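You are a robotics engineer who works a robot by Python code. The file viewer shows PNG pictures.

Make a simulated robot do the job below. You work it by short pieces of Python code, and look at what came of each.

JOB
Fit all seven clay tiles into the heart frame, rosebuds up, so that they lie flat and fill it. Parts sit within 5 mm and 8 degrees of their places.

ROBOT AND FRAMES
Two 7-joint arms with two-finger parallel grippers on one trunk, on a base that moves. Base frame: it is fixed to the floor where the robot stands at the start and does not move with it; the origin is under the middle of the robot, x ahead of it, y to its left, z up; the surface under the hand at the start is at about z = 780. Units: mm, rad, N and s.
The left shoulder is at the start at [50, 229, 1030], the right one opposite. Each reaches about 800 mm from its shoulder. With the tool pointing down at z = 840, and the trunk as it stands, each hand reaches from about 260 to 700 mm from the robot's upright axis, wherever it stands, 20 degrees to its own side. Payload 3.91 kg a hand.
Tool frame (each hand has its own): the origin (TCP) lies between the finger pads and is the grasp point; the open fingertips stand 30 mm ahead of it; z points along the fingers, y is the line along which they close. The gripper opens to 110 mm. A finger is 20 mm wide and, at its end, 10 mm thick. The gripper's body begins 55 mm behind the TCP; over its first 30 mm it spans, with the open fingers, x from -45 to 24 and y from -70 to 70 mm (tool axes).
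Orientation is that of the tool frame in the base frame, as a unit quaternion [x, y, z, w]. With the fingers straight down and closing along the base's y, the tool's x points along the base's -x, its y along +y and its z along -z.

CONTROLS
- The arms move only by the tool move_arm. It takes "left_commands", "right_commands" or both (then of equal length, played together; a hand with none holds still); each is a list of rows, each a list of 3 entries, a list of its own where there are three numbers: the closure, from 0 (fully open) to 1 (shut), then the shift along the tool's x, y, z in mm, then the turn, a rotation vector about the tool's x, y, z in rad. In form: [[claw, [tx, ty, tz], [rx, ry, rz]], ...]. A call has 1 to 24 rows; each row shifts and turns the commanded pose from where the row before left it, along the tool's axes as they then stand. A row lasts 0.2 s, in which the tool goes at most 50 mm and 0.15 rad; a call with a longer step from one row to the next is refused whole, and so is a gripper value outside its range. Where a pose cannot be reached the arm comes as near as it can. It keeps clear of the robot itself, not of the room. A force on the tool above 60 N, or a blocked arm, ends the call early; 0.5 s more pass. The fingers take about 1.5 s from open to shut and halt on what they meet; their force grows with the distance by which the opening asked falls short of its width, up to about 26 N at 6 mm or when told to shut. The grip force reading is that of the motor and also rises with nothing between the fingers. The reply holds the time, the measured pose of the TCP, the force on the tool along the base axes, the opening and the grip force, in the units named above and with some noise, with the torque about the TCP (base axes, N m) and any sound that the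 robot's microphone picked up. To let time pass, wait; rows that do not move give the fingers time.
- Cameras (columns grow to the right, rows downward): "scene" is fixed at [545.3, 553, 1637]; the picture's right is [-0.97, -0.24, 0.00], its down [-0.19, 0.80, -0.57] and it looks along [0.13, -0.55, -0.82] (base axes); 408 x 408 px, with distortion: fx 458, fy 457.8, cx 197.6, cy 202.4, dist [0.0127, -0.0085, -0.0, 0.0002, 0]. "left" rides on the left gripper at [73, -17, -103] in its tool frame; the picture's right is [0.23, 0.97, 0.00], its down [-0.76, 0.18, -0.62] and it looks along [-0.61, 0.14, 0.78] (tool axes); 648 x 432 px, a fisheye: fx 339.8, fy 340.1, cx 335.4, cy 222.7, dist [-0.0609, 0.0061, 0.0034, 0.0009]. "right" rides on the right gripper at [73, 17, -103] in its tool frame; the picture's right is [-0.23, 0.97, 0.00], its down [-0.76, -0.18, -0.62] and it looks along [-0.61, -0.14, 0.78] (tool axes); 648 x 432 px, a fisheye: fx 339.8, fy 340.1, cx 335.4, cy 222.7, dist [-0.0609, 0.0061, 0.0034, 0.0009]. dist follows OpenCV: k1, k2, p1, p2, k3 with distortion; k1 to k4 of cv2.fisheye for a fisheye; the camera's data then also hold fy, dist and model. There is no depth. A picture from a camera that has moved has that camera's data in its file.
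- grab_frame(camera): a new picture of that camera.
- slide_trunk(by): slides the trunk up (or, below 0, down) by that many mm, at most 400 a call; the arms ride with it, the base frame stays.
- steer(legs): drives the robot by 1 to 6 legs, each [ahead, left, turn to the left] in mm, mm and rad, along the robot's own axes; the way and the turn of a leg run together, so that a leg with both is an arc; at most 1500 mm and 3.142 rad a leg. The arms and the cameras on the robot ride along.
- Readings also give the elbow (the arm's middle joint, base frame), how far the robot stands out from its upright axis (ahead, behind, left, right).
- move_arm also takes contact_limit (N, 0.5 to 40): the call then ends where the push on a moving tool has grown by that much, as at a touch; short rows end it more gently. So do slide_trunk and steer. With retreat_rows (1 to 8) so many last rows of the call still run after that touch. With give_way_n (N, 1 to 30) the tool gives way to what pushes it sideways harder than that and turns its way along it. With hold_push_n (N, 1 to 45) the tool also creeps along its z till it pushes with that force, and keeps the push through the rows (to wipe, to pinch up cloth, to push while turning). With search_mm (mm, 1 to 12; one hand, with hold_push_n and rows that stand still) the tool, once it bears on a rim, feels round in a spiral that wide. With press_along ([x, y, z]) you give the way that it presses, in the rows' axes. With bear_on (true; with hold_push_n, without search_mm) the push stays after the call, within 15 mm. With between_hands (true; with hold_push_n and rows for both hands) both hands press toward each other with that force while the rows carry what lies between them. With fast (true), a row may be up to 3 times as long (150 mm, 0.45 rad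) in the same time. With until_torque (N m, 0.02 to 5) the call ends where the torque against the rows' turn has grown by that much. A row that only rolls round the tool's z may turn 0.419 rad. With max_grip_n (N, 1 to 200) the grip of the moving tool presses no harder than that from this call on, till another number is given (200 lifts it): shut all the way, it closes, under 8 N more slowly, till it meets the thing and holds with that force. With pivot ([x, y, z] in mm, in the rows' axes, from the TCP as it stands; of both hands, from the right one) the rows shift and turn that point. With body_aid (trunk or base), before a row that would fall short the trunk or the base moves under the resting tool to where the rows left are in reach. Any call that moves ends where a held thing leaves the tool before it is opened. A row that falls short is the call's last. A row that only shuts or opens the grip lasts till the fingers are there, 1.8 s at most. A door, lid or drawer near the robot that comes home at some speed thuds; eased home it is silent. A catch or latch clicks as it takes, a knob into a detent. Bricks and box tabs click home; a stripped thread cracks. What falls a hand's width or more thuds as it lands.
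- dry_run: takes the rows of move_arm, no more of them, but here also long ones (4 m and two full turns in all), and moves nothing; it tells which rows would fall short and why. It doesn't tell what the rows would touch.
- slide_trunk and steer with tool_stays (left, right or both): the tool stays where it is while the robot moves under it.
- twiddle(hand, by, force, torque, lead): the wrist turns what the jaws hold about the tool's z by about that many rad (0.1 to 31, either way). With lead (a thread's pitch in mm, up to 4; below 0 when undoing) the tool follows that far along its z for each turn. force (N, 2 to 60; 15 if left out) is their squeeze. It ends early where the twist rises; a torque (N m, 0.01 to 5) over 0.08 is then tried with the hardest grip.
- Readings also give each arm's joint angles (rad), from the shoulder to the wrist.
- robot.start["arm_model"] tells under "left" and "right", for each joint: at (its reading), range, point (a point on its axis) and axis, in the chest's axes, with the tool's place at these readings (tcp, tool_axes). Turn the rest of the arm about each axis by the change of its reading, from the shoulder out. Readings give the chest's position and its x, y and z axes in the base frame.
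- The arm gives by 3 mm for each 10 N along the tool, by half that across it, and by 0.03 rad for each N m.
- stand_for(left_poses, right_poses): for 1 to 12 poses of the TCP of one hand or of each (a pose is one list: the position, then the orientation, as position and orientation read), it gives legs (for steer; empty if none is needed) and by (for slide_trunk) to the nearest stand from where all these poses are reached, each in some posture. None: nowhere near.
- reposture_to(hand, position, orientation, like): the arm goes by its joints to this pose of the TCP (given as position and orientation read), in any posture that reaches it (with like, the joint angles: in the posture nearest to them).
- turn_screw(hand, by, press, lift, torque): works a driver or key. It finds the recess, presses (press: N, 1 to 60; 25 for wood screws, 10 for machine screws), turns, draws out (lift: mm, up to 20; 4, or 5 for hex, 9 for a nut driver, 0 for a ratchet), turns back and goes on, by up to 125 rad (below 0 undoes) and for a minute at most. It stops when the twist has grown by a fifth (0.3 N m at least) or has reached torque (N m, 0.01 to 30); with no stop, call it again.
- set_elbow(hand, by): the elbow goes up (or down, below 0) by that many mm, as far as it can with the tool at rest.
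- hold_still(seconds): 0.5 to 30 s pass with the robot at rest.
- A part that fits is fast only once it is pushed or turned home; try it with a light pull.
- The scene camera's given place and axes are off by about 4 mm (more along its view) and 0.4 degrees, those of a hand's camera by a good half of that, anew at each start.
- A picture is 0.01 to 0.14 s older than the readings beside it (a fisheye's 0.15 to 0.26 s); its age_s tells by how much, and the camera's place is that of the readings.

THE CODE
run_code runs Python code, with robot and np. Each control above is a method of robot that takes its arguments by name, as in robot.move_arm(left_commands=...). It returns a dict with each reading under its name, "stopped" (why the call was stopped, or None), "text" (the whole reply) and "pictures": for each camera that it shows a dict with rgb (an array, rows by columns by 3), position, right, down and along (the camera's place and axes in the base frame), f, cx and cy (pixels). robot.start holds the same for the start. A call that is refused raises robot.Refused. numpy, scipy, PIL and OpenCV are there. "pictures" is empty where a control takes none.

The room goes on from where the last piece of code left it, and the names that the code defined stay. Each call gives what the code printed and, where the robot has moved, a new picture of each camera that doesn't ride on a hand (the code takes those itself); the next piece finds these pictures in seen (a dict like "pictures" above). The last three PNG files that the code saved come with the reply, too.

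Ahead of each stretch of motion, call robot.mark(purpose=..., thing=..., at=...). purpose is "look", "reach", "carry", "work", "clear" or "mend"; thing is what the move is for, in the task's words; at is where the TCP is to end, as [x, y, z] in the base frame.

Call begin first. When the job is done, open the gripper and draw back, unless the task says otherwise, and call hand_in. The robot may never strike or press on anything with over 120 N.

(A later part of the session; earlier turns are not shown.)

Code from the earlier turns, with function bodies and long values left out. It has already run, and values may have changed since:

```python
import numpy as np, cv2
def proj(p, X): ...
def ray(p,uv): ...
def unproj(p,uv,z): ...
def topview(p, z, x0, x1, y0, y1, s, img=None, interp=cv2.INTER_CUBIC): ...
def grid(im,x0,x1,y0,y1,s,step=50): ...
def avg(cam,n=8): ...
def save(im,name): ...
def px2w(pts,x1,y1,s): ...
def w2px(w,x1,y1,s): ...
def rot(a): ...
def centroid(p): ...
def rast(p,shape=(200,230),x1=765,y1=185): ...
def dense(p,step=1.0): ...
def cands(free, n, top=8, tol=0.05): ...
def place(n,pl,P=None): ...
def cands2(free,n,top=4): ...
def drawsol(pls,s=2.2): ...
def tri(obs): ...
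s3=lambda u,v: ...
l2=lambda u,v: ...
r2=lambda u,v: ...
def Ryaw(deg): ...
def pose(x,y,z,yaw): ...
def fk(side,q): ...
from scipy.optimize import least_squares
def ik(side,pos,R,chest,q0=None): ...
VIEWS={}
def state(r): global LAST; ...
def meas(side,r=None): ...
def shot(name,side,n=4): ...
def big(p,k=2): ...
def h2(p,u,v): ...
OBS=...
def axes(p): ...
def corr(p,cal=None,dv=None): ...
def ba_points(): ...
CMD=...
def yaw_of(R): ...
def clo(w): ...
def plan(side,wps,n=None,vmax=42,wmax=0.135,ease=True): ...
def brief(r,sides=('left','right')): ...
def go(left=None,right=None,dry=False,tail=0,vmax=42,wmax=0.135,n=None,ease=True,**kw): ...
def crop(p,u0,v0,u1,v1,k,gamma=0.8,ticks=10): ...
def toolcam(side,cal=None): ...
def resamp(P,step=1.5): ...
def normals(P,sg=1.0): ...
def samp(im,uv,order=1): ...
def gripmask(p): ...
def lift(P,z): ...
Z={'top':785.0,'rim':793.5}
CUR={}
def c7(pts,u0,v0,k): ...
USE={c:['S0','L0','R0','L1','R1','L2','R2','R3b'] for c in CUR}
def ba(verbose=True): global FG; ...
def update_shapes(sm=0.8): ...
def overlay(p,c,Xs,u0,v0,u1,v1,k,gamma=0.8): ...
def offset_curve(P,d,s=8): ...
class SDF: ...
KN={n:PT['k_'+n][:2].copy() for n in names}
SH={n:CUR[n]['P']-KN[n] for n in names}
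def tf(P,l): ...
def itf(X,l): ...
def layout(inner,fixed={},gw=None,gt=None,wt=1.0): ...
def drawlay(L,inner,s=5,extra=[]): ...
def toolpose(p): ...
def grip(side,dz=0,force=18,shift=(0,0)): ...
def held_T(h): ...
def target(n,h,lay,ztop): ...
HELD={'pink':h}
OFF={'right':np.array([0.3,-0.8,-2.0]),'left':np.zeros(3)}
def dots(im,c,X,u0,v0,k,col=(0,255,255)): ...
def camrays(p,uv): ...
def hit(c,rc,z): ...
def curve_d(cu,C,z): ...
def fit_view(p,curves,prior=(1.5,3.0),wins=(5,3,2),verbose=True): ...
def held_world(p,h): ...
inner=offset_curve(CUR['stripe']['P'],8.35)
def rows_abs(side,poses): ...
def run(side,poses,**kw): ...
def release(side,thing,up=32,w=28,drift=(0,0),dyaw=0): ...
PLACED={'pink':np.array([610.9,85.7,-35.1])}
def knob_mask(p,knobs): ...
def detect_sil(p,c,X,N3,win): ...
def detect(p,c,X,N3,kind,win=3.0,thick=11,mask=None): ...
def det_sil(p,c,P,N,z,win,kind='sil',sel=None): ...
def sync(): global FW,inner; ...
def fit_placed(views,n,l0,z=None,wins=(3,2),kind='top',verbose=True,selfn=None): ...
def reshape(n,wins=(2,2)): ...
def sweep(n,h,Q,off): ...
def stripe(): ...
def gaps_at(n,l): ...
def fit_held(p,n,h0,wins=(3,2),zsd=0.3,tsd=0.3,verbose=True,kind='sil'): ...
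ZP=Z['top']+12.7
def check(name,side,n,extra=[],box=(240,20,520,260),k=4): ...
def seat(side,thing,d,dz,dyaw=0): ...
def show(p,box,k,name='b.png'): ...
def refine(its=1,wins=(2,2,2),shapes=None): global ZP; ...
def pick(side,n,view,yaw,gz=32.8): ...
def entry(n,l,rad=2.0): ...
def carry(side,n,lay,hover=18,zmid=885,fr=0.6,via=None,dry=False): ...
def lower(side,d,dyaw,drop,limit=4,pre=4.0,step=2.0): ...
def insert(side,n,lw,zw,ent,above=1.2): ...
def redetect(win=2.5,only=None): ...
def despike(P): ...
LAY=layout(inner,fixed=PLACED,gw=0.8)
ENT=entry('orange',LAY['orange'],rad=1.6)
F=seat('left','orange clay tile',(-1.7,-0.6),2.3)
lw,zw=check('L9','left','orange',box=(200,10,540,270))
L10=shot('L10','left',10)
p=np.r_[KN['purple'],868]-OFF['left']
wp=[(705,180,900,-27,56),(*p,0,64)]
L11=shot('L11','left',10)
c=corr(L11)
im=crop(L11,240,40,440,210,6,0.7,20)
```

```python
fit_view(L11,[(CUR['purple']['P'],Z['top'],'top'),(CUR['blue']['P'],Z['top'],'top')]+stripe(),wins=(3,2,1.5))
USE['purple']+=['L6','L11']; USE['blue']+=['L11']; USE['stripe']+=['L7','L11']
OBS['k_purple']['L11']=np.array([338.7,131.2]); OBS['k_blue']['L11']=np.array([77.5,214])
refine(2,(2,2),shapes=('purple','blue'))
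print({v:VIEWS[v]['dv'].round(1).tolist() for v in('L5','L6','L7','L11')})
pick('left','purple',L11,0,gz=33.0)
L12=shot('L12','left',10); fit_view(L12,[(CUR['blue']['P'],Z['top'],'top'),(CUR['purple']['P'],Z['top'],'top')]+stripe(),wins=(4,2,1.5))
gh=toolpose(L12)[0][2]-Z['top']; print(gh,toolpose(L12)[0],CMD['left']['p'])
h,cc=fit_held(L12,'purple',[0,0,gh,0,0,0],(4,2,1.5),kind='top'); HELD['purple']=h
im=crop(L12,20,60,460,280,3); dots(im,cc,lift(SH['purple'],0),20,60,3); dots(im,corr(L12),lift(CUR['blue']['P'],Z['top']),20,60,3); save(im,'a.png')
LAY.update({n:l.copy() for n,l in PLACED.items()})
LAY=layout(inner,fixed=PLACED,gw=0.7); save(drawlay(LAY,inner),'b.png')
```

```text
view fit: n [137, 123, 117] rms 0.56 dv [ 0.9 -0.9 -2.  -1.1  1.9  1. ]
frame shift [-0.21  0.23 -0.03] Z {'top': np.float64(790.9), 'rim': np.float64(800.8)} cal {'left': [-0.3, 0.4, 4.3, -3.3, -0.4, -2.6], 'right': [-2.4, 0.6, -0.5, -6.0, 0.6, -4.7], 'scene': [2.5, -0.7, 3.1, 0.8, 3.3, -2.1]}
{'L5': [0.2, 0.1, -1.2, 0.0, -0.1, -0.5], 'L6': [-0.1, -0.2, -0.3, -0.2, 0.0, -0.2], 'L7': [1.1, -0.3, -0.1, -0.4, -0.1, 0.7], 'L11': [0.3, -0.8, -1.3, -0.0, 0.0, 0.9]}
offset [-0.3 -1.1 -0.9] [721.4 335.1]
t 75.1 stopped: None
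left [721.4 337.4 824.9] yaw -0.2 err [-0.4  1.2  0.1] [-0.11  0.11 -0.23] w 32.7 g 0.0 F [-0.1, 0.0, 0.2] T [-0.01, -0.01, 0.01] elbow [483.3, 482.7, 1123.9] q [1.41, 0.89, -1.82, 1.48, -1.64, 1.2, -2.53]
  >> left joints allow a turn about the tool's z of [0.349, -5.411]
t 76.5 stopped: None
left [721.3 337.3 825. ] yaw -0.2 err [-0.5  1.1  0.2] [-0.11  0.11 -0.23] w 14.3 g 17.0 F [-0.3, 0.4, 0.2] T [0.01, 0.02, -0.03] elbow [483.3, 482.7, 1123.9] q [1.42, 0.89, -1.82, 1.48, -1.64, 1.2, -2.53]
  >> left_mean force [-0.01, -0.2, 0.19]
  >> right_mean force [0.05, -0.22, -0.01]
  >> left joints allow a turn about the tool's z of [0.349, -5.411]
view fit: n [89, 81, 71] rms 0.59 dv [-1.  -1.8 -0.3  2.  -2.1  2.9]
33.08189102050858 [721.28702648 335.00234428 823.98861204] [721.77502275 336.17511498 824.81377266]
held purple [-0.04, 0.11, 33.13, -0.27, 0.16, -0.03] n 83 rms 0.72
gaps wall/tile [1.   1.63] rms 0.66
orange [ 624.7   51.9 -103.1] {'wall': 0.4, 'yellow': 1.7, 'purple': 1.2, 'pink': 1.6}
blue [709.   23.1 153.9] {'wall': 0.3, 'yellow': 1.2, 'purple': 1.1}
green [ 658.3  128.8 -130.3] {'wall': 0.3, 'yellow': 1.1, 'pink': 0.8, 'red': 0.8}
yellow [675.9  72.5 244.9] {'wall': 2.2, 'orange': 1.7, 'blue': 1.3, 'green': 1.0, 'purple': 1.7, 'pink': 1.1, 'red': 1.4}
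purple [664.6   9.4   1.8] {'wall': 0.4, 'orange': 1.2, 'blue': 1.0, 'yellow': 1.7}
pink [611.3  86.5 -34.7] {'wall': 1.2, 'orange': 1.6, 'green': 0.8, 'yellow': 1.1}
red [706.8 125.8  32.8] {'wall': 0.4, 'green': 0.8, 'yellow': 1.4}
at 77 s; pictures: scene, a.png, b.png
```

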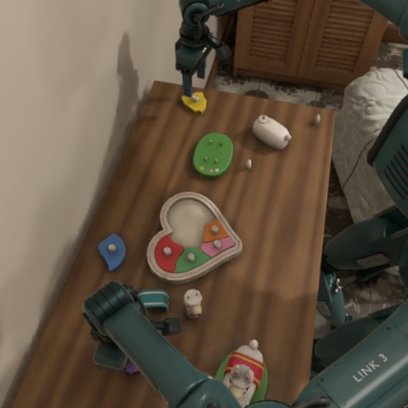

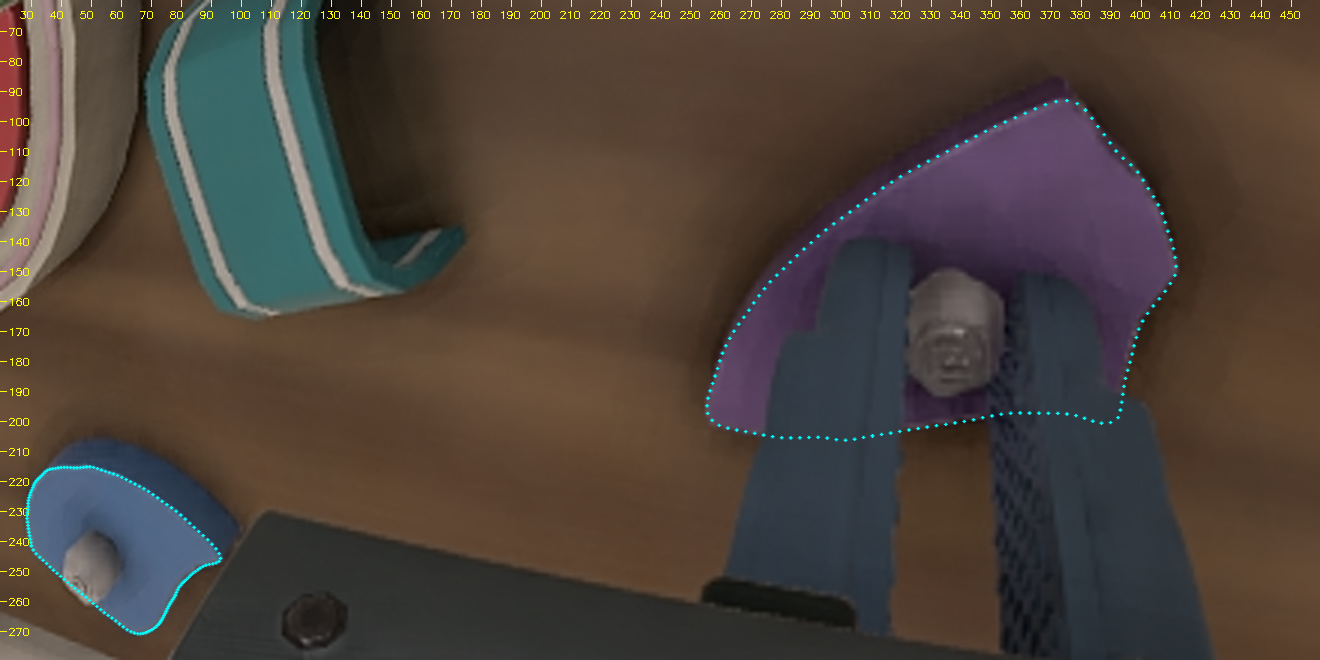

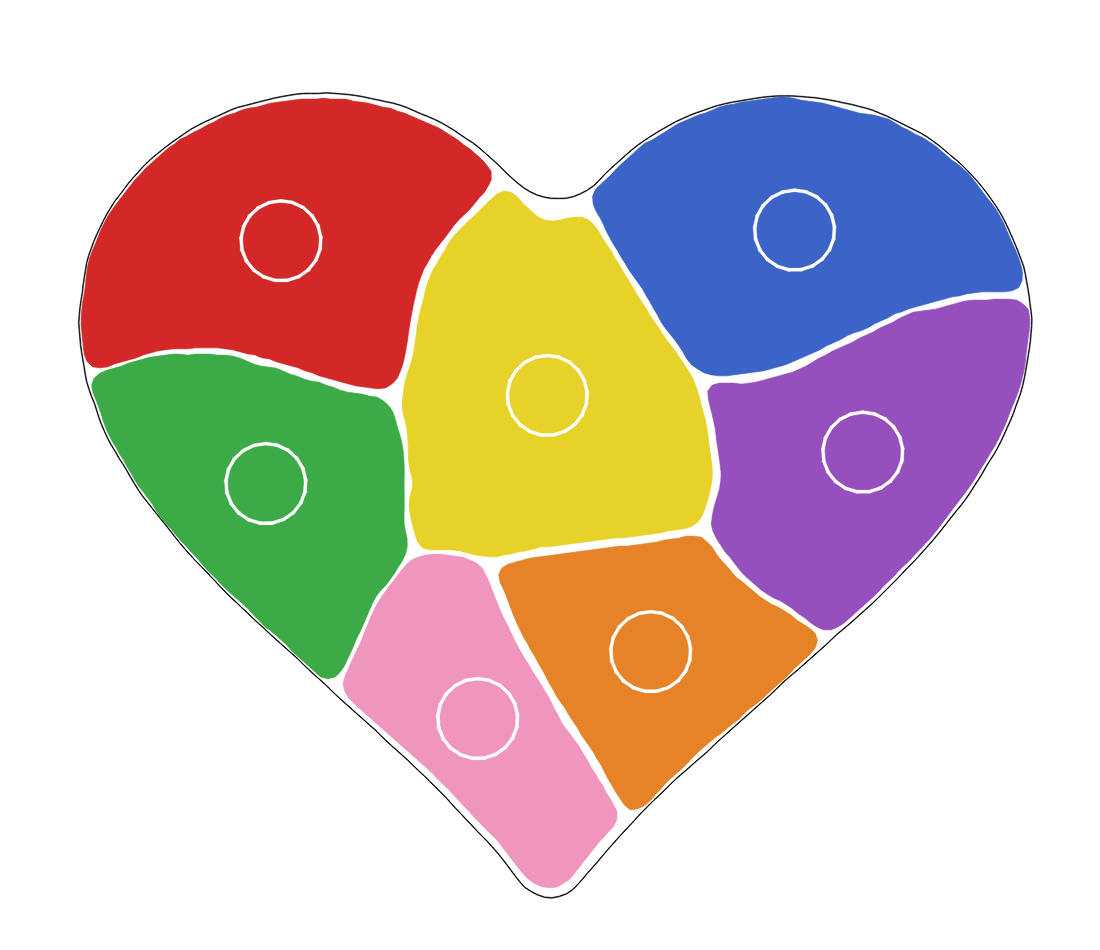

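```python
ENT=entry('purple',LAY['purple'],rad=1.6)
carry('left','purple',ENT,via=[(724,290,892,0.5,None),(718,170,900,1,None),(685,55,888,1.5,None)])
lw,zw=check('L13','left','purple',box=(200,0,540,270))
```

```text
entry purple [1.05 0.77 0.99] {'wall': 1.5, 'orange': 1.7}
14 rows: every row is in reach
to [665.6  10.3 854.4] 3.0 clearance 11.6
t 79.5 stopped: None
left [663.7  11.8 853.7] yaw 3.1 err [-1.9  1.5 -0.7] [0.11 0.12 0.05] w 14.3 g 16.4 F [-0.4, 0.1, -1.0] T [0.04, 0.02, 0.03] elbow [583.3, 290.3, 1122.1] q [1.45, 0.18, -1.79, 1.5, -1.68, 1.32, -1.74]
  >> left_mean force [0.34, -0.26, -0.3]
  >> right_mean force [-0.34, -0.29, 0.16]
  >> left joints allow a turn about the tool's z of [1.222, -5.061]
view fit: n [290] rms 0.28 dv [ 0.9  0.5  0.6 -2.9  0.4  0.2]
held purple [-0.07, 0.26, 33.8, -0.18, 0.17, 0.07] n 84 rms 1.04
tool [664.3  11.2 854.9] cmd [665.6  10.3 854.4] tile [664.35  11.31   2.88] above seat 18.2 aim [664.6   9.4   1.8] {'wall': 1.5, 'orange': -0.1}
at 79 s; pictures: scene, a.png
```

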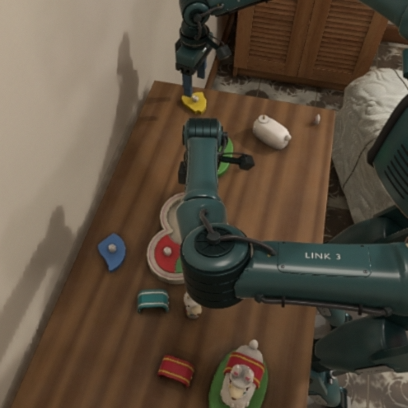

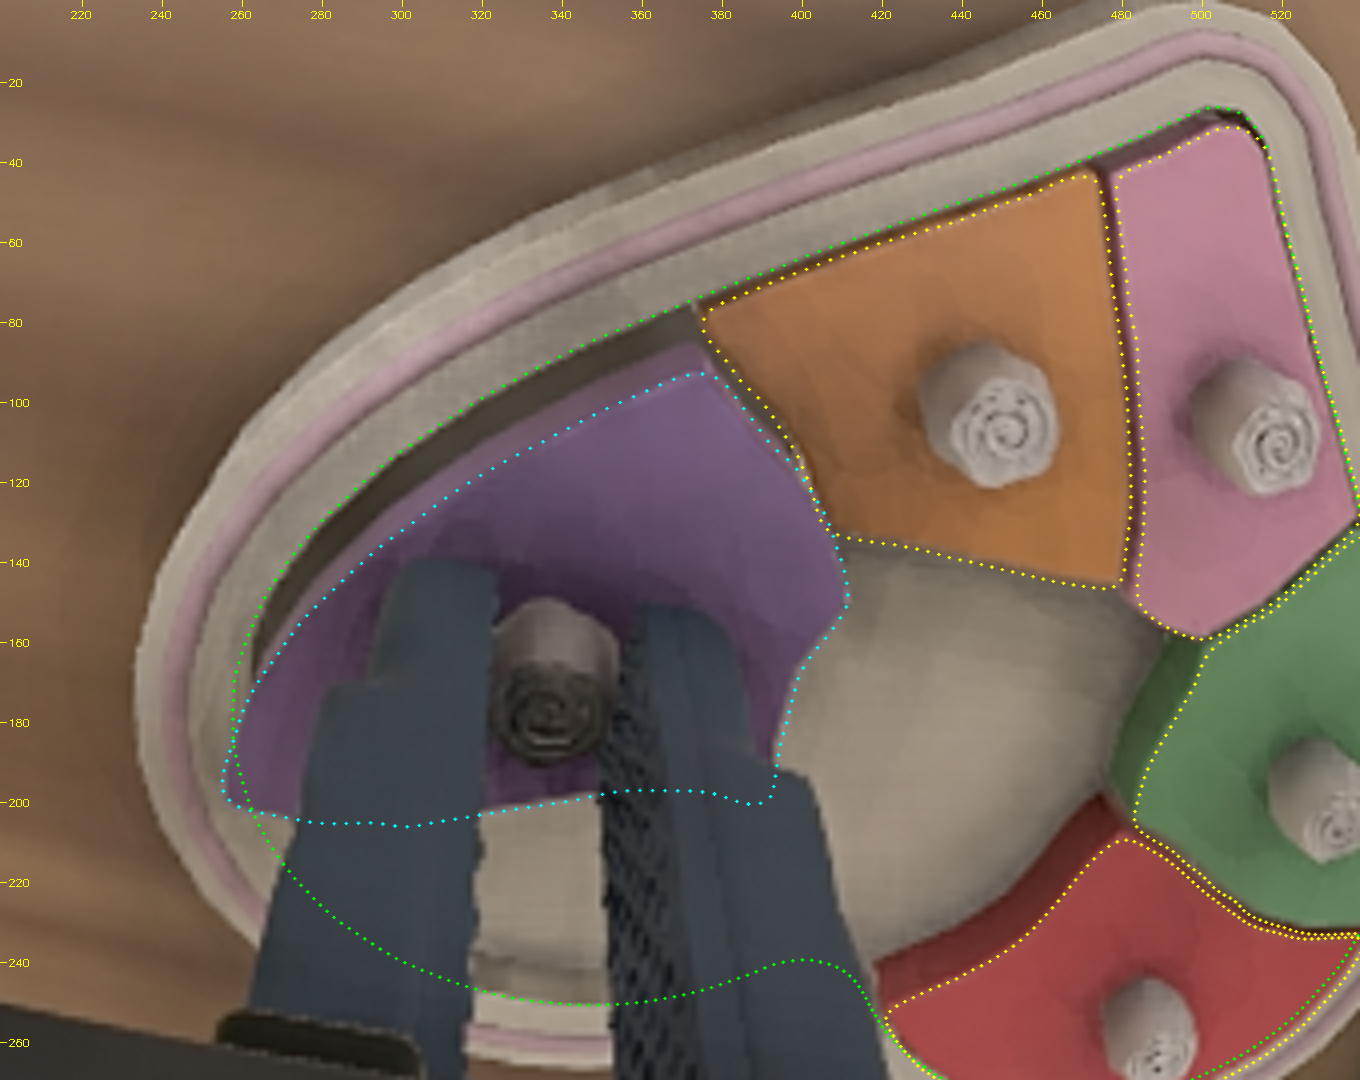

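```python
L13=VIEWS['L13']
save(np.hstack([crop(L12,245,75,425,215,4.2.__int__()),crop(L13,245,75,425,215,4)]),'a.png')
for p in (L12,L13):
    h2_,cc2=fit_held(p,'purple',HELD['purple'],(2.5,2,1.5),zsd=1,tsd=3,kind='top')
im=crop(L13,245,75,425,215,7); dots(im,cc2,lift(SH['purple'],0),245,75,7); save(im,'b.png')
```

```text
held purple [-0.04, 0.21, 33.29, -0.58, 1.28, -0.66] n 81 rms 0.52
held purple [-0.19, 0.47, 34.53, -0.67, 1.34, -0.49] n 83 rms 0.78
at 79 s; pictures: a.png, b.png
```

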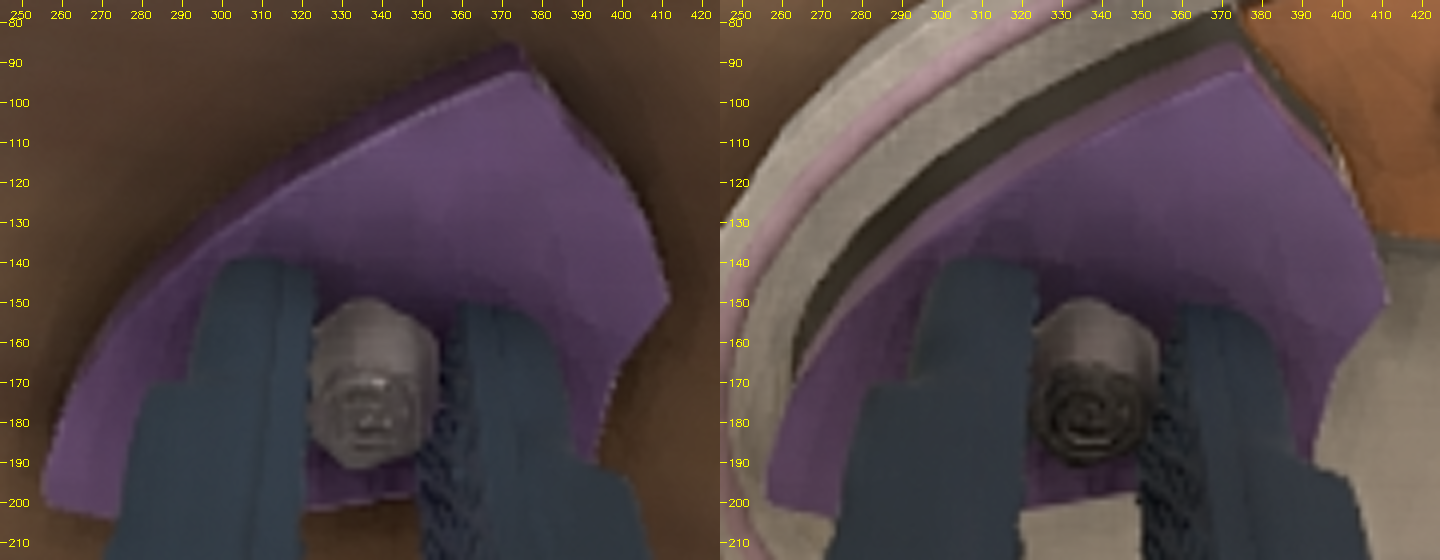

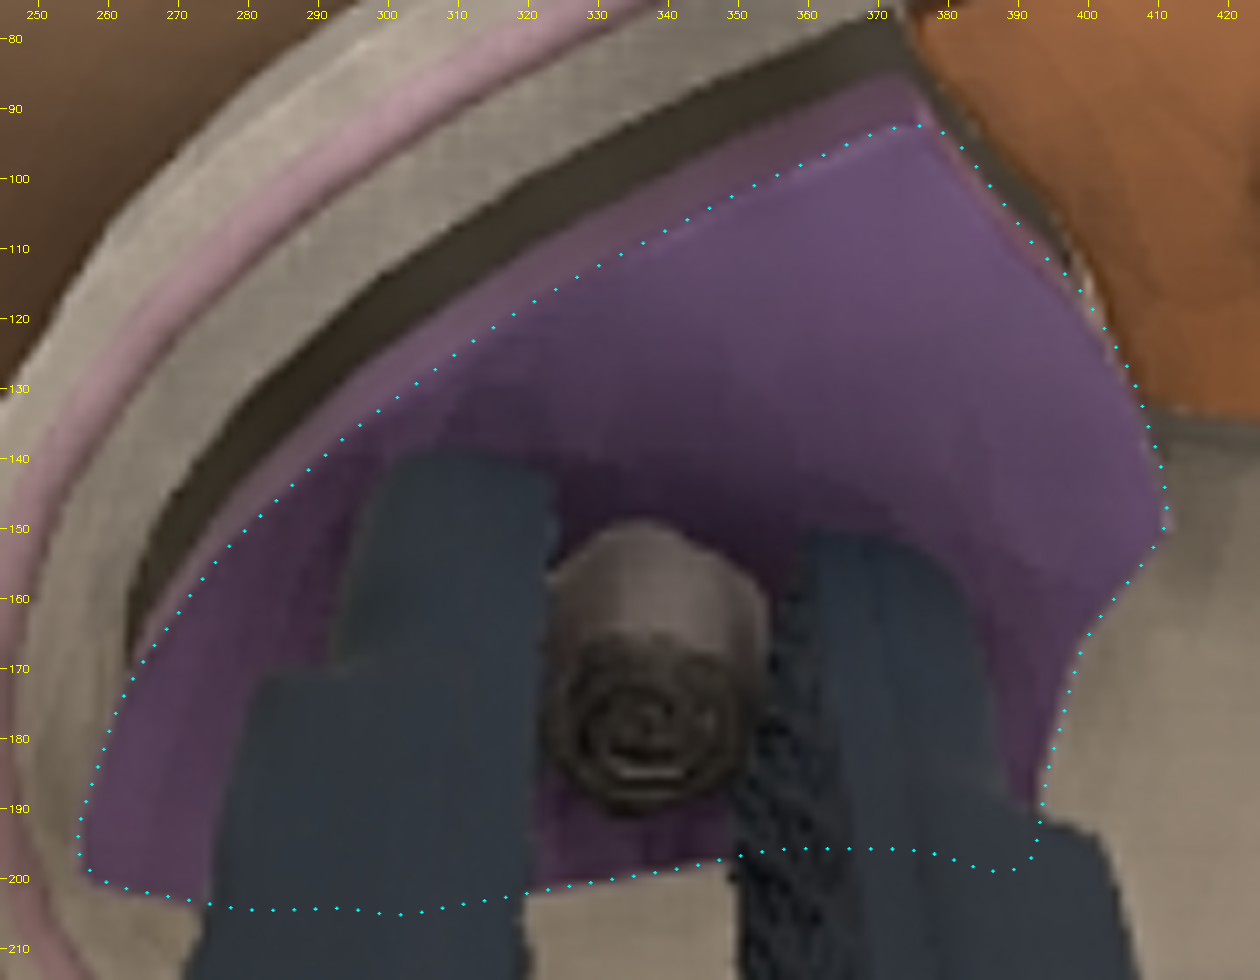

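```python
r=insert('left','purple',lw,zw,ENT+[0.2,0.2,0],above=1.3)
lw,zw=check('L14','left','purple',box=(200,0,540,270))
```

```text
correction [ 1.45 -0.9  -0.11]
t 82.0 stopped: None
left [666.6   9.7 837.4] yaw 3.1 err [-0.4  0.3 -0.2] [0.11 0.12 0.16] w 14.3 g 16.4 F [0.1, 0.2, -0.2] T [-0.01, 0.0, -0.01] elbow [581.8, 285.2, 1110.0] q [1.42, 0.16, -1.81, 1.47, -1.7, 1.3, -1.75]
  >> left_mean force [-0.28, -0.08, -0.16]
  >> right_mean force [0.55, 0.13, 0.38]
  >> left joints allow a turn about the tool's z of [1.222, -5.236]
view fit: n [244] rms 0.3 dv [ 2.   0.1 -0.3 -1.5 -1.6  1.5]
held purple [0.04, 0.33, 33.55, -0.38, 0.11, 0.11] n 81 rms 0.88
tool [666.8  10.2 837.6] cmd [667.    9.4 837.6] tile [666.89  10.31   2.88] above seat 0.8 aim [664.6   9.4   1.8] {'wall': 1.5, 'orange': 2.4}
at 82 s; pictures: scene, a.png
```

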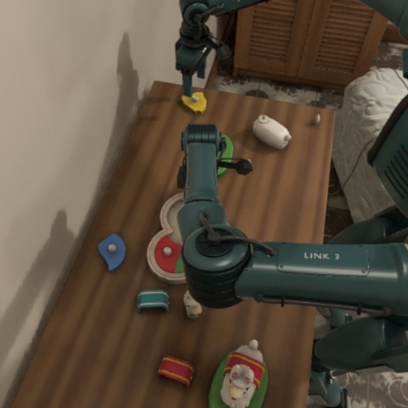

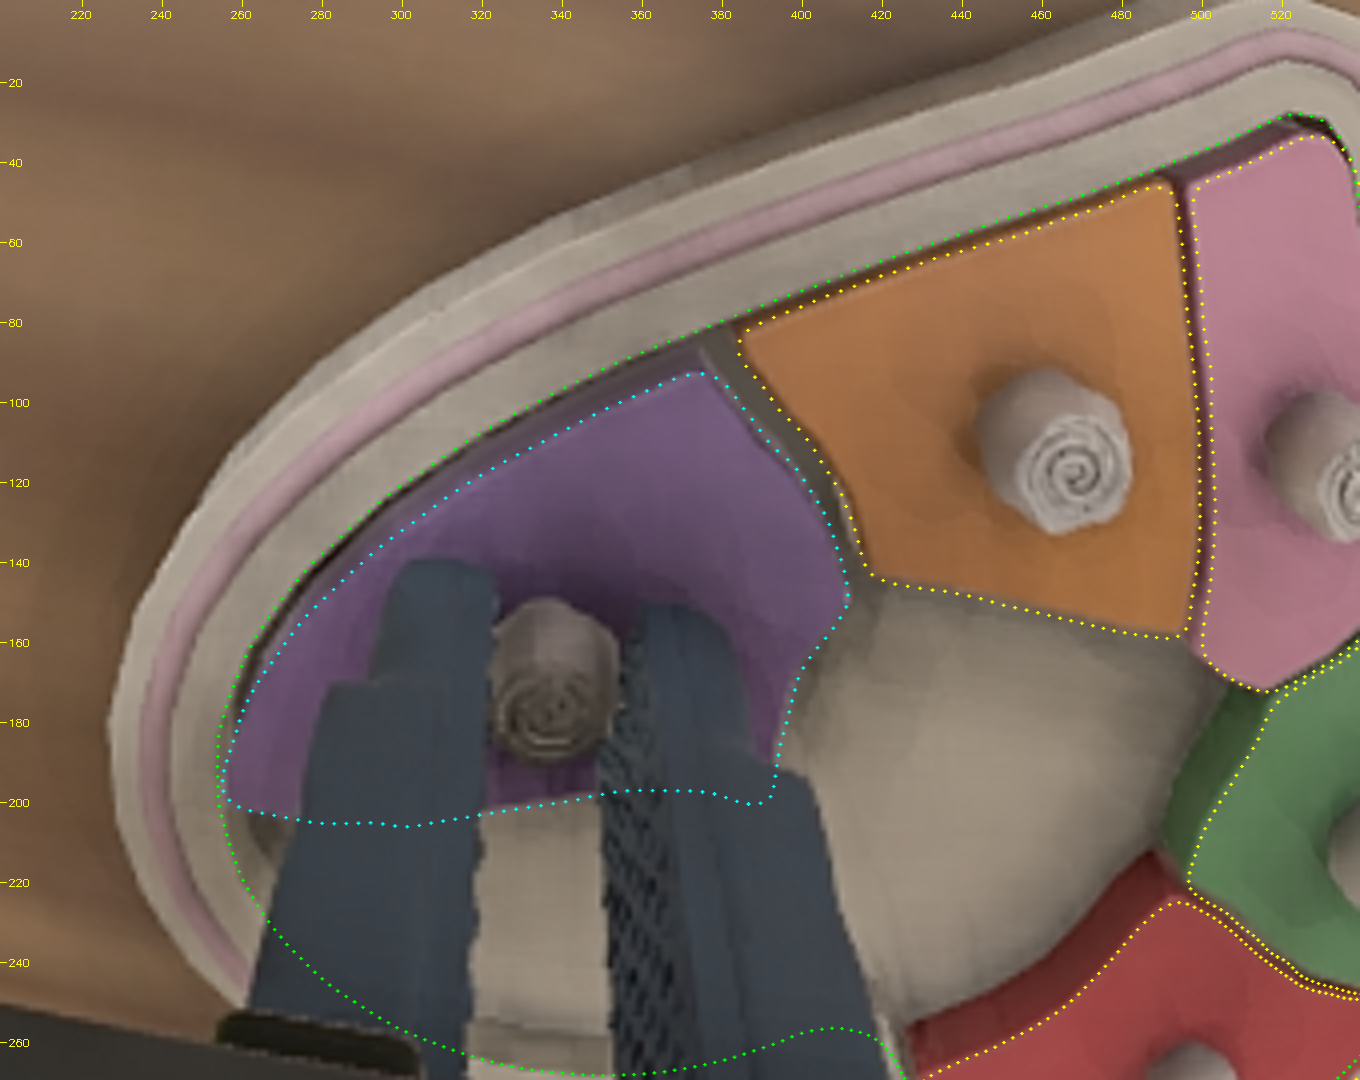

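```python
print(gaps_at('purple',np.array([664.0,9.9,1.7])))
F=seat('left','purple clay tile',(-2.9,-0.4),2.4,-1.1)
lw,zw=check('L15','left','purple',box=(200,0,540,270))
assert F[2]>0.5 and abs(zw-ZP)<1.5
PLACED['purple']=lw.copy()
release('left','purple clay tile',up=40)
L16=shot('L16','left',10); fit_view(L16,stripe()); show(L16,(220,0,540,250),4)
```

```text
{'wall': 0.7, 'orange': 0.5}
t 83.1 stopped: None
left [664.2   9.3 835.8] yaw 1.6 err [0.1 0.3 0.6] [ 0.11  0.   -0.23] w 14.3 g 16.6 F [-1.2, 0.2, 1.5] T [-0.03, 0.02, 0.0] elbow [578.1, 285.0, 1108.5] q [1.42, 0.16, -1.81, 1.47, -1.7, 1.3, -1.77]
  >> left_mean force [-0.69, 0.98, 1.24]
  >> right_mean force [0.14, 0.47, 0.31]
  >> left joints allow a turn about the tool's z of [1.222, -5.236]
view fit: n [240] rms 0.35 dv [ 1.5  0.3 -0.2 -1.9 -1.2  1.5]
held purple [0.16, 0.25, 33.35, -0.79, 0.13, 0.12] n 83 rms 0.99
tool [664.3   9.5 836.7] cmd [664.1   9.  835.2] tile [664.38   9.56   1.57] above seat -0.0 aim [664.6   9.4   1.8] {'wall': 0.4, 'orange': 1.0}
t 84.7 stopped: None
left [662.9   9.5 875.1] yaw 1.8 err [-1.2  0.5 -0.1] [-0.11 -0.   -0.  ] w 47.7 g 0.1 F [-0.5, 0.1, 0.0] T [-0.01, -0.02, -0.03] elbow [585.4, 290.9, 1133.5] q [1.48, 0.18, -1.77, 1.53, -1.65, 1.35, -1.75]
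  >> left joints allow a turn about the tool's z of [1.222, -4.712]
view fit: n [263] rms 1.85 dv [  3.7 -14.   -8.7  68.2   1.6  11. ]
at 85 s; pictures: scene, a.png, b.png
```

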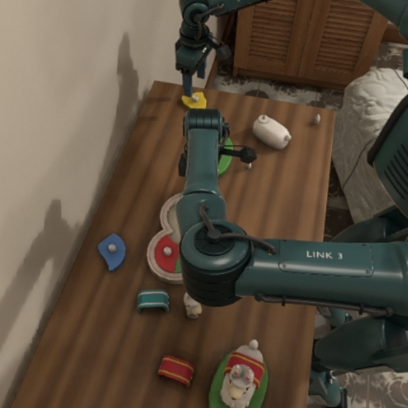

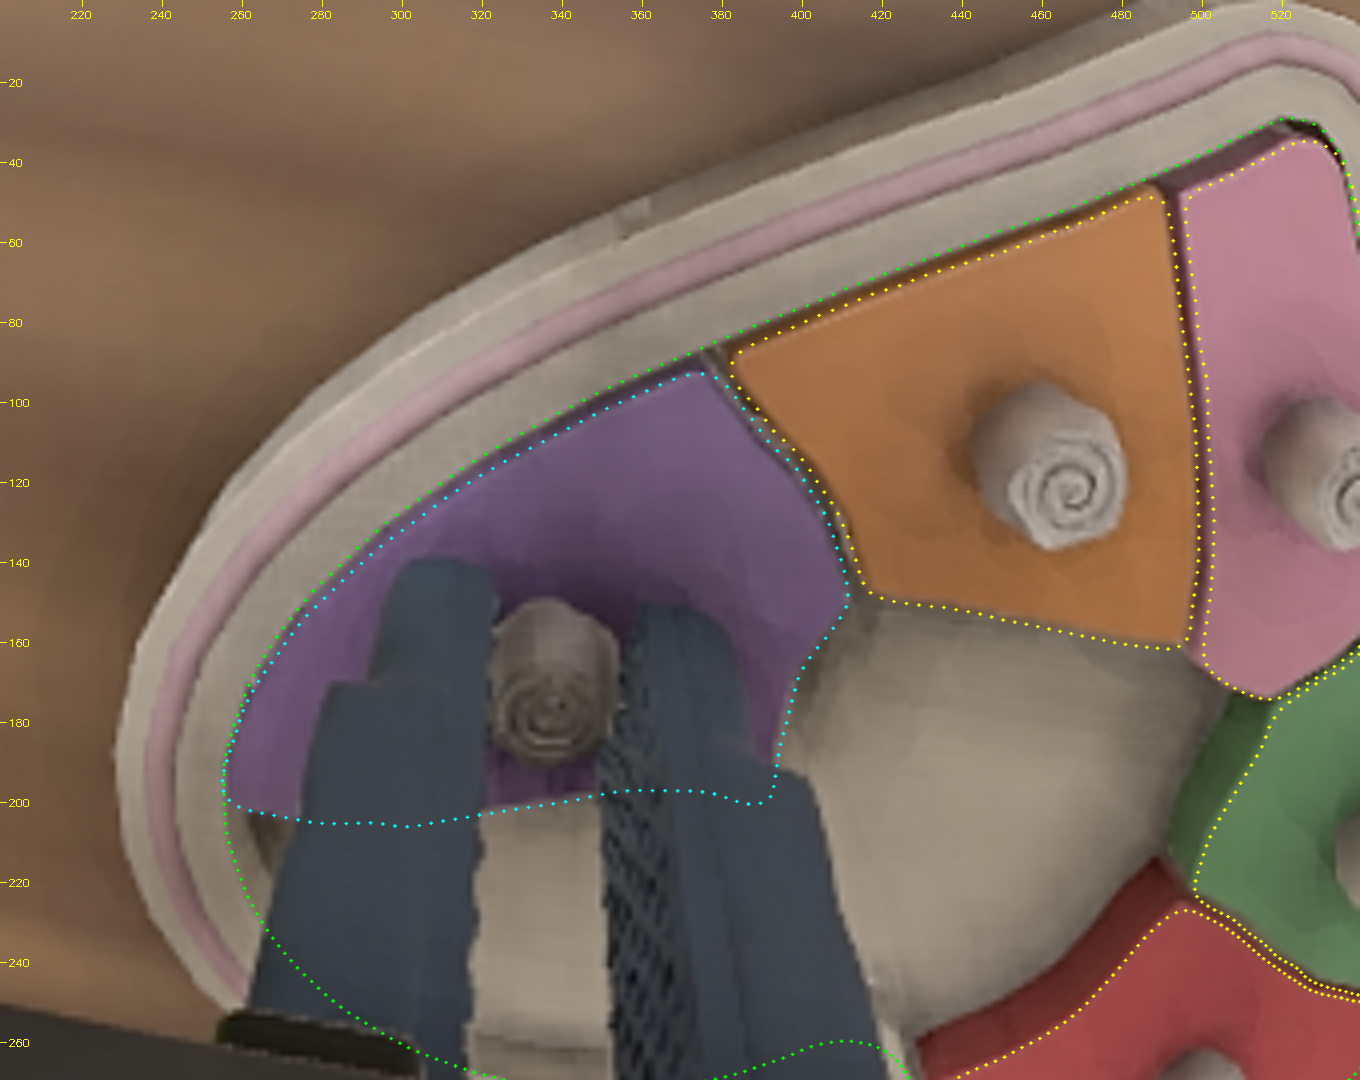

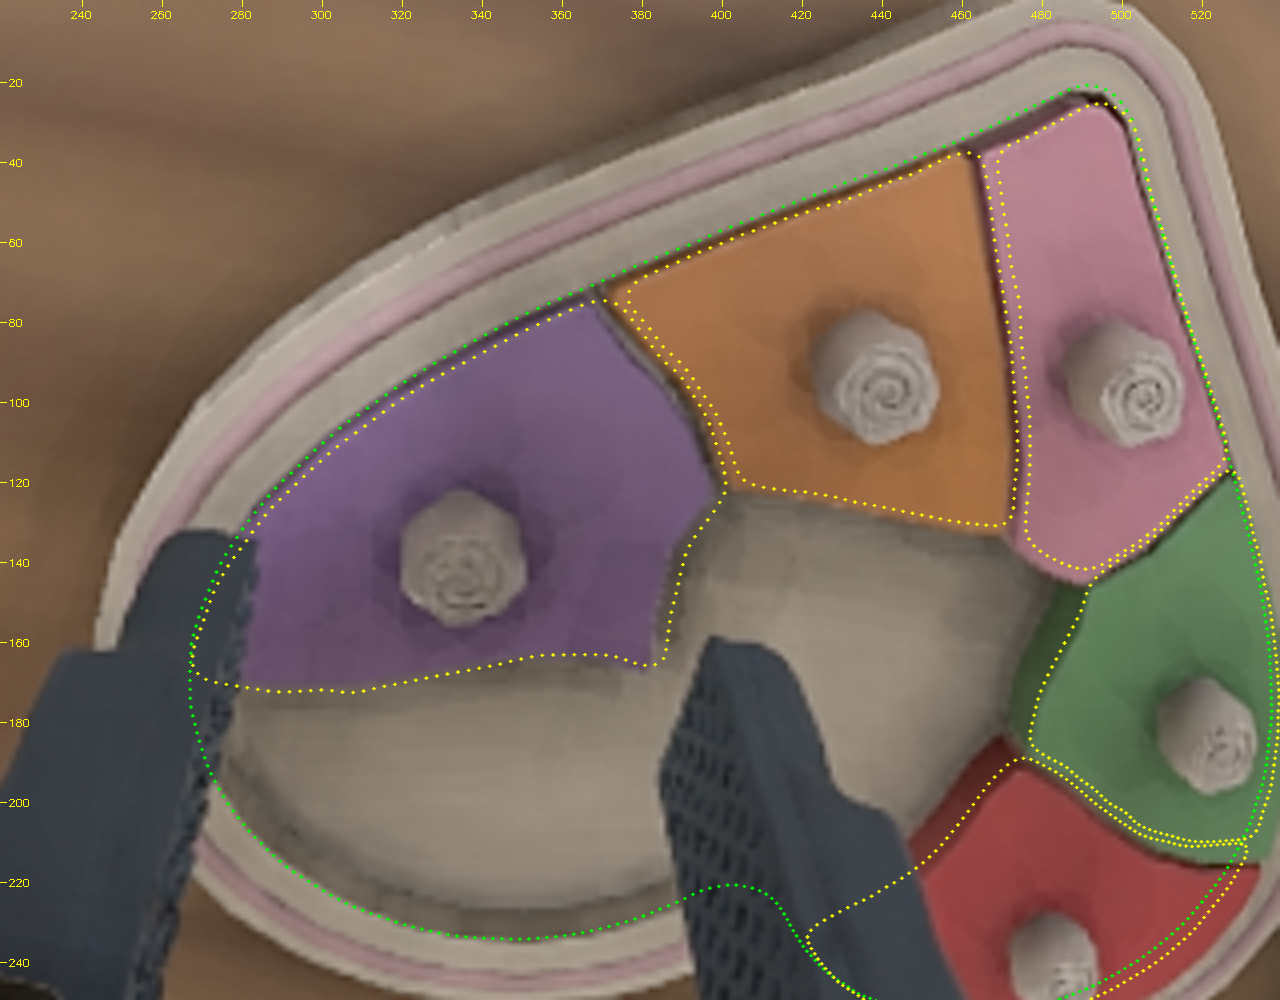

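```python
def fit_view(p,curves,prior=(1.5,3.0),wins=(4,3,2),verbose=True,inits=([0,0,0],[1,0,-2],[0,0,-4])):
    best=None
    for i0 in inits:
        p['dv']=np.r_[np.array(i0,float),0,0,0]
        for win in wins:
            c=corr(p); O=[]
            for P,z,kind in curves:
                N=normals(P); idx,rc,mpp,dz=det_sil(p,c,P,N,z,win,kind)
                if len(idx): O.append((P[idx],N[idx],z+dz,rc,mpp))
            def f(d):
                c=corr(p,None,d)
                return np.concatenate([((hit(c,rc,z)-P)*N).sum(1)/(0.6*mpp) for P,N,z,rc,mpp in O]+[d[:3]/prior[0]/2,d[3:]/prior[1]/2]*4)
            s=least_squares(f,p['dv'],loss='soft_l1'); p['dv']=s.x
        sc=np.mean(s.fun**2)
        if best is None or sc<best[0]: best=(sc,s.x.copy(),[len(o[0]) for o in O])
    p['dv']=best[1]
    if verbose: print('view fit: n',best[2],'rms',np.sqrt(best[0]).round(2),'dv',best[1].round(1))
fit_view(L16,stripe()); show(L16,(220,0,540,250),4)
p=np.r_[KN['blue'],868]-OFF['left']
go(left=[(*p,-10,68)],dry=True)
robot.mark(purpose='reach',thing='blue clay tile',at=p.round(1).tolist())
go(left=[(*p,-10,68)],tail=2)
L17=shot('L17','left',10)
fit_view(L17,[(CUR['blue']['P'],Z['top'],'top')],wins=(3,2,1.5))
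c=corr(L17); im=crop(L17,250,40,450,210,6,0.7,20); dots(im,c,lift(CUR['blue']['P'],Z['top']),250,40,6); save(im,'a.png')
```

```text
view fit: n [299] rms 0.23 dv [ 1.  -0.4 -4.6 -3.1 -1.2  2.6]
7 rows: every row is in reach
t 87.1 stopped: None
left [821.5 140.9 868.5] yaw -10.0 err [-1.3  0.8  0.8] [-0.23  0.02  0.02] w 67.5 g 0.0 F [0.0, -0.7, 0.1] T [-0.01, 0.01, -0.01] elbow [577.3, 305.5, 1120.1] q [1.44, 0.23, -1.72, 0.89, -1.55, 1.35, -2.65]
  >> left_mean force [0.2, 0.05, 0.22]
  >> right_mean force [-0.46, -0.25, -0.14]
  >> left joints allow a turn about the tool's z of [0.349, -5.585]
view fit: n [146] rms 0.76 dv [ 0.8 -0.5 -0.  -2.  -2.   2. ]
at 87 s; pictures: scene, b.png, a.png
```

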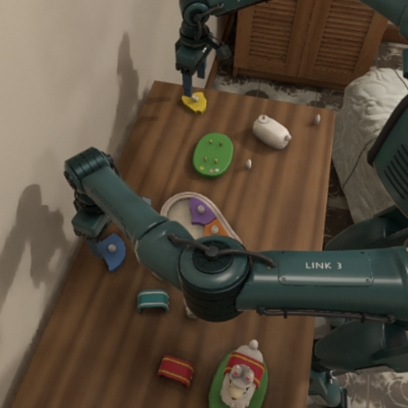

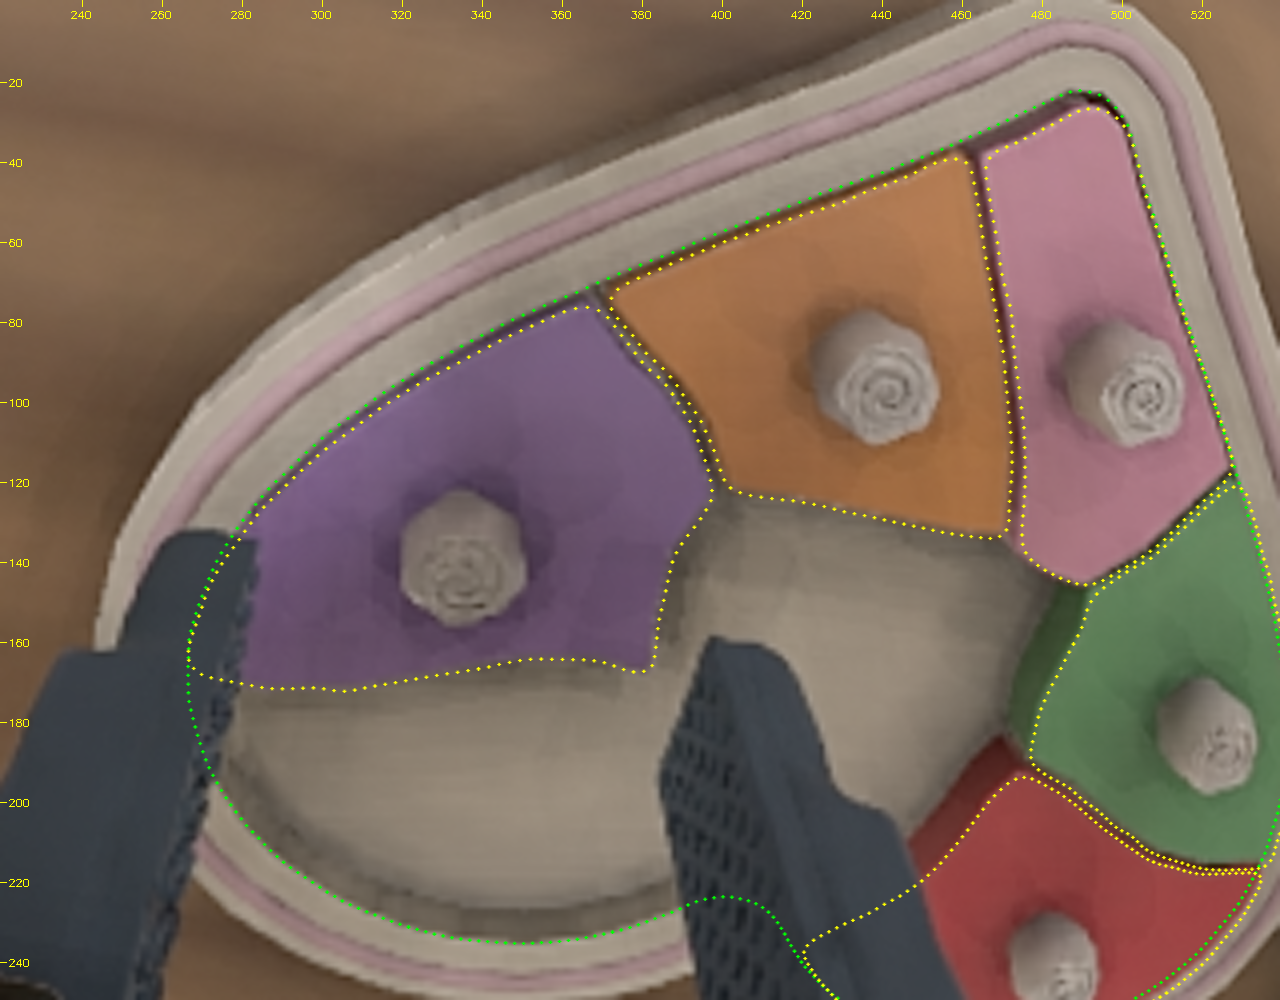

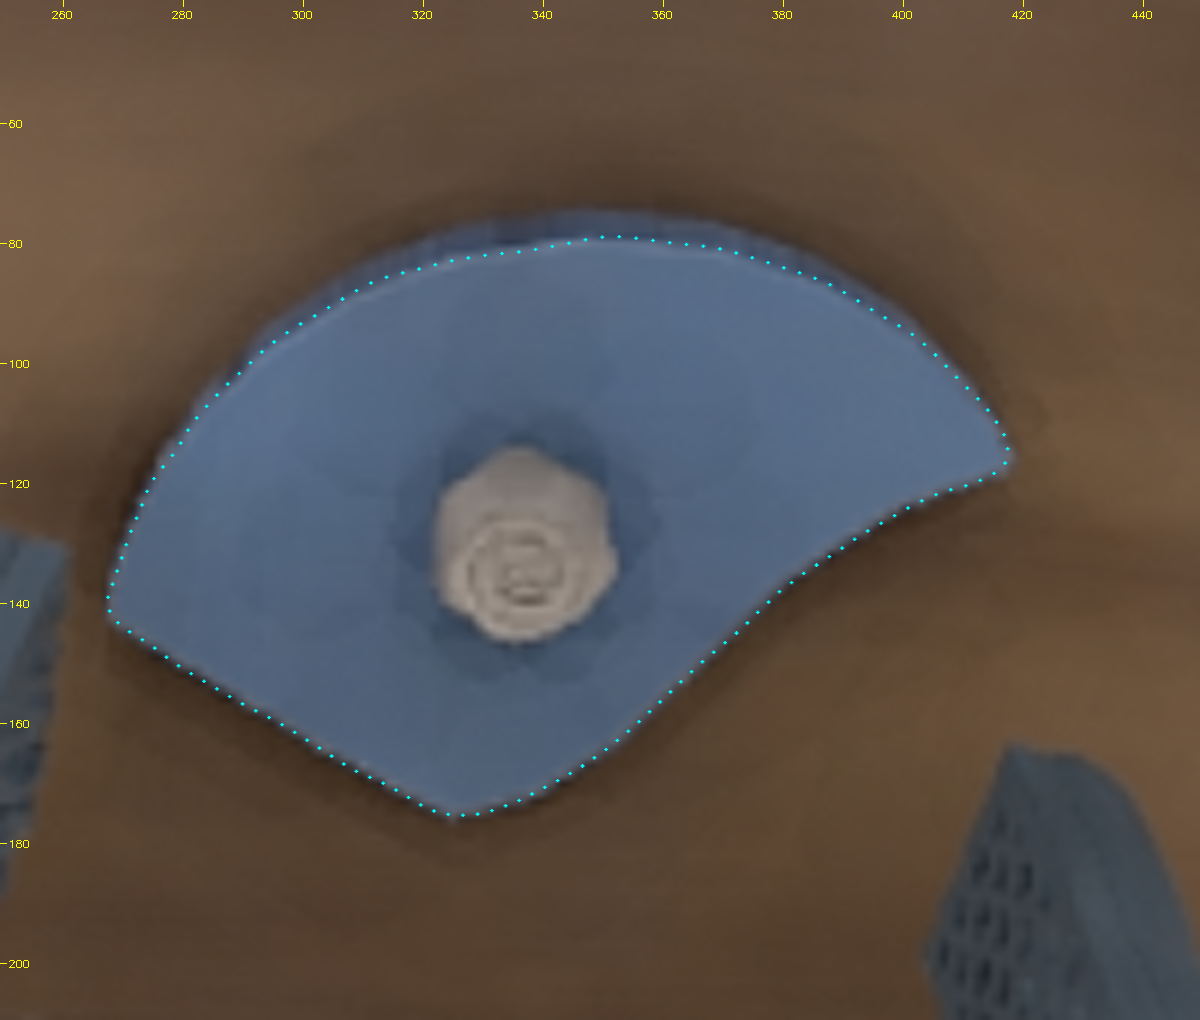

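```python
USE['blue']+=['L17']; OBS['k_blue']['L17']=np.array([336.7,130.2]); USE['stripe']+=['L13']
refine(2,(2,2),shapes=('blue',))
print({v:VIEWS[v]['dv'].round(1).tolist() for v in('L13','L17')})
c=corr(L17); im=crop(L17,250,60,450,190,6,0.7,20); dots(im,c,lift(CUR['blue']['P'],Z['top']),250,60,6); save(im,'c.png')
pick('left','blue',L17,-10,gz=32.8)
L18=shot('L18','left',10); fit_view(L18,[(CUR['blue']['P'],Z['top'],'top')],wins=(4,2,1.5))
gh=toolpose(L18)[0][2]-Z['top']; print(gh,toolpose(L18)[0],CMD['left']['p'])
h,cc=fit_held(L18,'blue',[0,0,gh,10,0,0],(4,2,1.5),kind='top'); HELD['blue']=h
im=crop(L18,230,80,470,250,5); dots(im,cc,lift(SH['blue'],0),230,80,5); save(im,'a.png')
LAY.update({n:l.copy() for n,l in PLACED.items()})
LAY=layout(inner,fixed=PLACED,gw=0.7); save(drawlay(LAY,inner),'b.png')
```

```text
frame shift [-0.1   0.01 -0.01] Z {'top': np.float64(790.7), 'rim': np.float64(800.6)} cal {'left': [-0.2, 0.5, 4.5, -2.2, -0.7, -2.9], 'right': [-2.5, 0.6, -0.3, -5.8, 0.7, -5.0], 'scene': [2.1, -0.3, 3.4, 1.0, 3.7, -2.6]}
{'L13': [0.6, 0.2, 0.2, -0.6, -0.0, -0.1], 'L17': [0.7, -0.5, 0.1, -0.3, -0.4, -0.1]}
offset [-1.   0.4  1.3] [822.2 140.4]
t 88.7 stopped: None
left [822.8 141.6 823. ] yaw -10.0 err [-0.3  1.6  0.8] [-0.22  0.13  0.02] w 32.6 g 0.1 F [0.3, 0.4, 0.2] T [-0.03, 0.01, 0.06] elbow [576.3, 290.4, 1096.0] q [1.37, 0.19, -1.73, 0.79, -1.57, 1.29, -2.7]
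  >> left joints allow a turn about the tool's z of [0.175, -5.585]
t 90.0 stopped: None
left [822.8 141.5 823. ] yaw -10.0 err [-0.3  1.5  0.8] [-0.23  0.02  0.02] w 14.2 g 14.0 F [-0.4, 0.2, -0.7] T [0.0, -0.02, -0.03] elbow [576.3, 290.4, 1096.0] q [1.37, 0.19, -1.73, 0.79, -1.57, 1.29, -2.7]
  >> left_mean force [0.15, 0.15, 0.01]
  >> right_mean force [0.22, 0.12, -0.16]
  >> left joints allow a turn about the tool's z of [0.175, -5.585]
view fit: n [101] rms 0.61 dv [ 2.  -1.8 -0.4  0.6 -0.1 -2.5]
31.772765450940938 [822.94484708 140.30107573 822.48945683] [823.14909213 139.97205361 822.20664199]
held blue [0.73, 0.13, 31.74, 10.0, -0.01, -0.04] n 101 rms 0.62
gaps wall/tile [1.   1.65] rms 0.64
orange [ 624.6   51.9 -103.1] {'wall': 0.5, 'yellow': 1.7, 'purple': 0.9, 'pink': 1.6}
blue [709.   22.6 153.8] {'wall': -0.1, 'yellow': 1.4, 'purple': 1.3}
green [ 658.2  128.8 -130.3] {'wall': 0.3, 'yellow': 1.1, 'pink': 0.8, 'red': 0.8}
yellow [675.9  72.5 244.7] {'wall': 2.0, 'orange': 1.7, 'blue': 1.3, 'green': 1.0, 'purple': 1.6, 'pink': 1.2, 'red': 1.4}
purple [664.3   9.6   1.6] {'wall': 0.3, 'orange': 1.0, 'blue': 1.2, 'yellow': 1.6}
pink [611.2  86.5 -34.7] {'wall': 1.1, 'orange': 1.6, 'green': 0.8, 'yellow': 1.2}
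red [706.7 125.8  32.8] {'wall': 0.4, 'green': 0.8, 'yellow': 1.4}
at 90 s; pictures: scene, c.png, a.png, b.png
```

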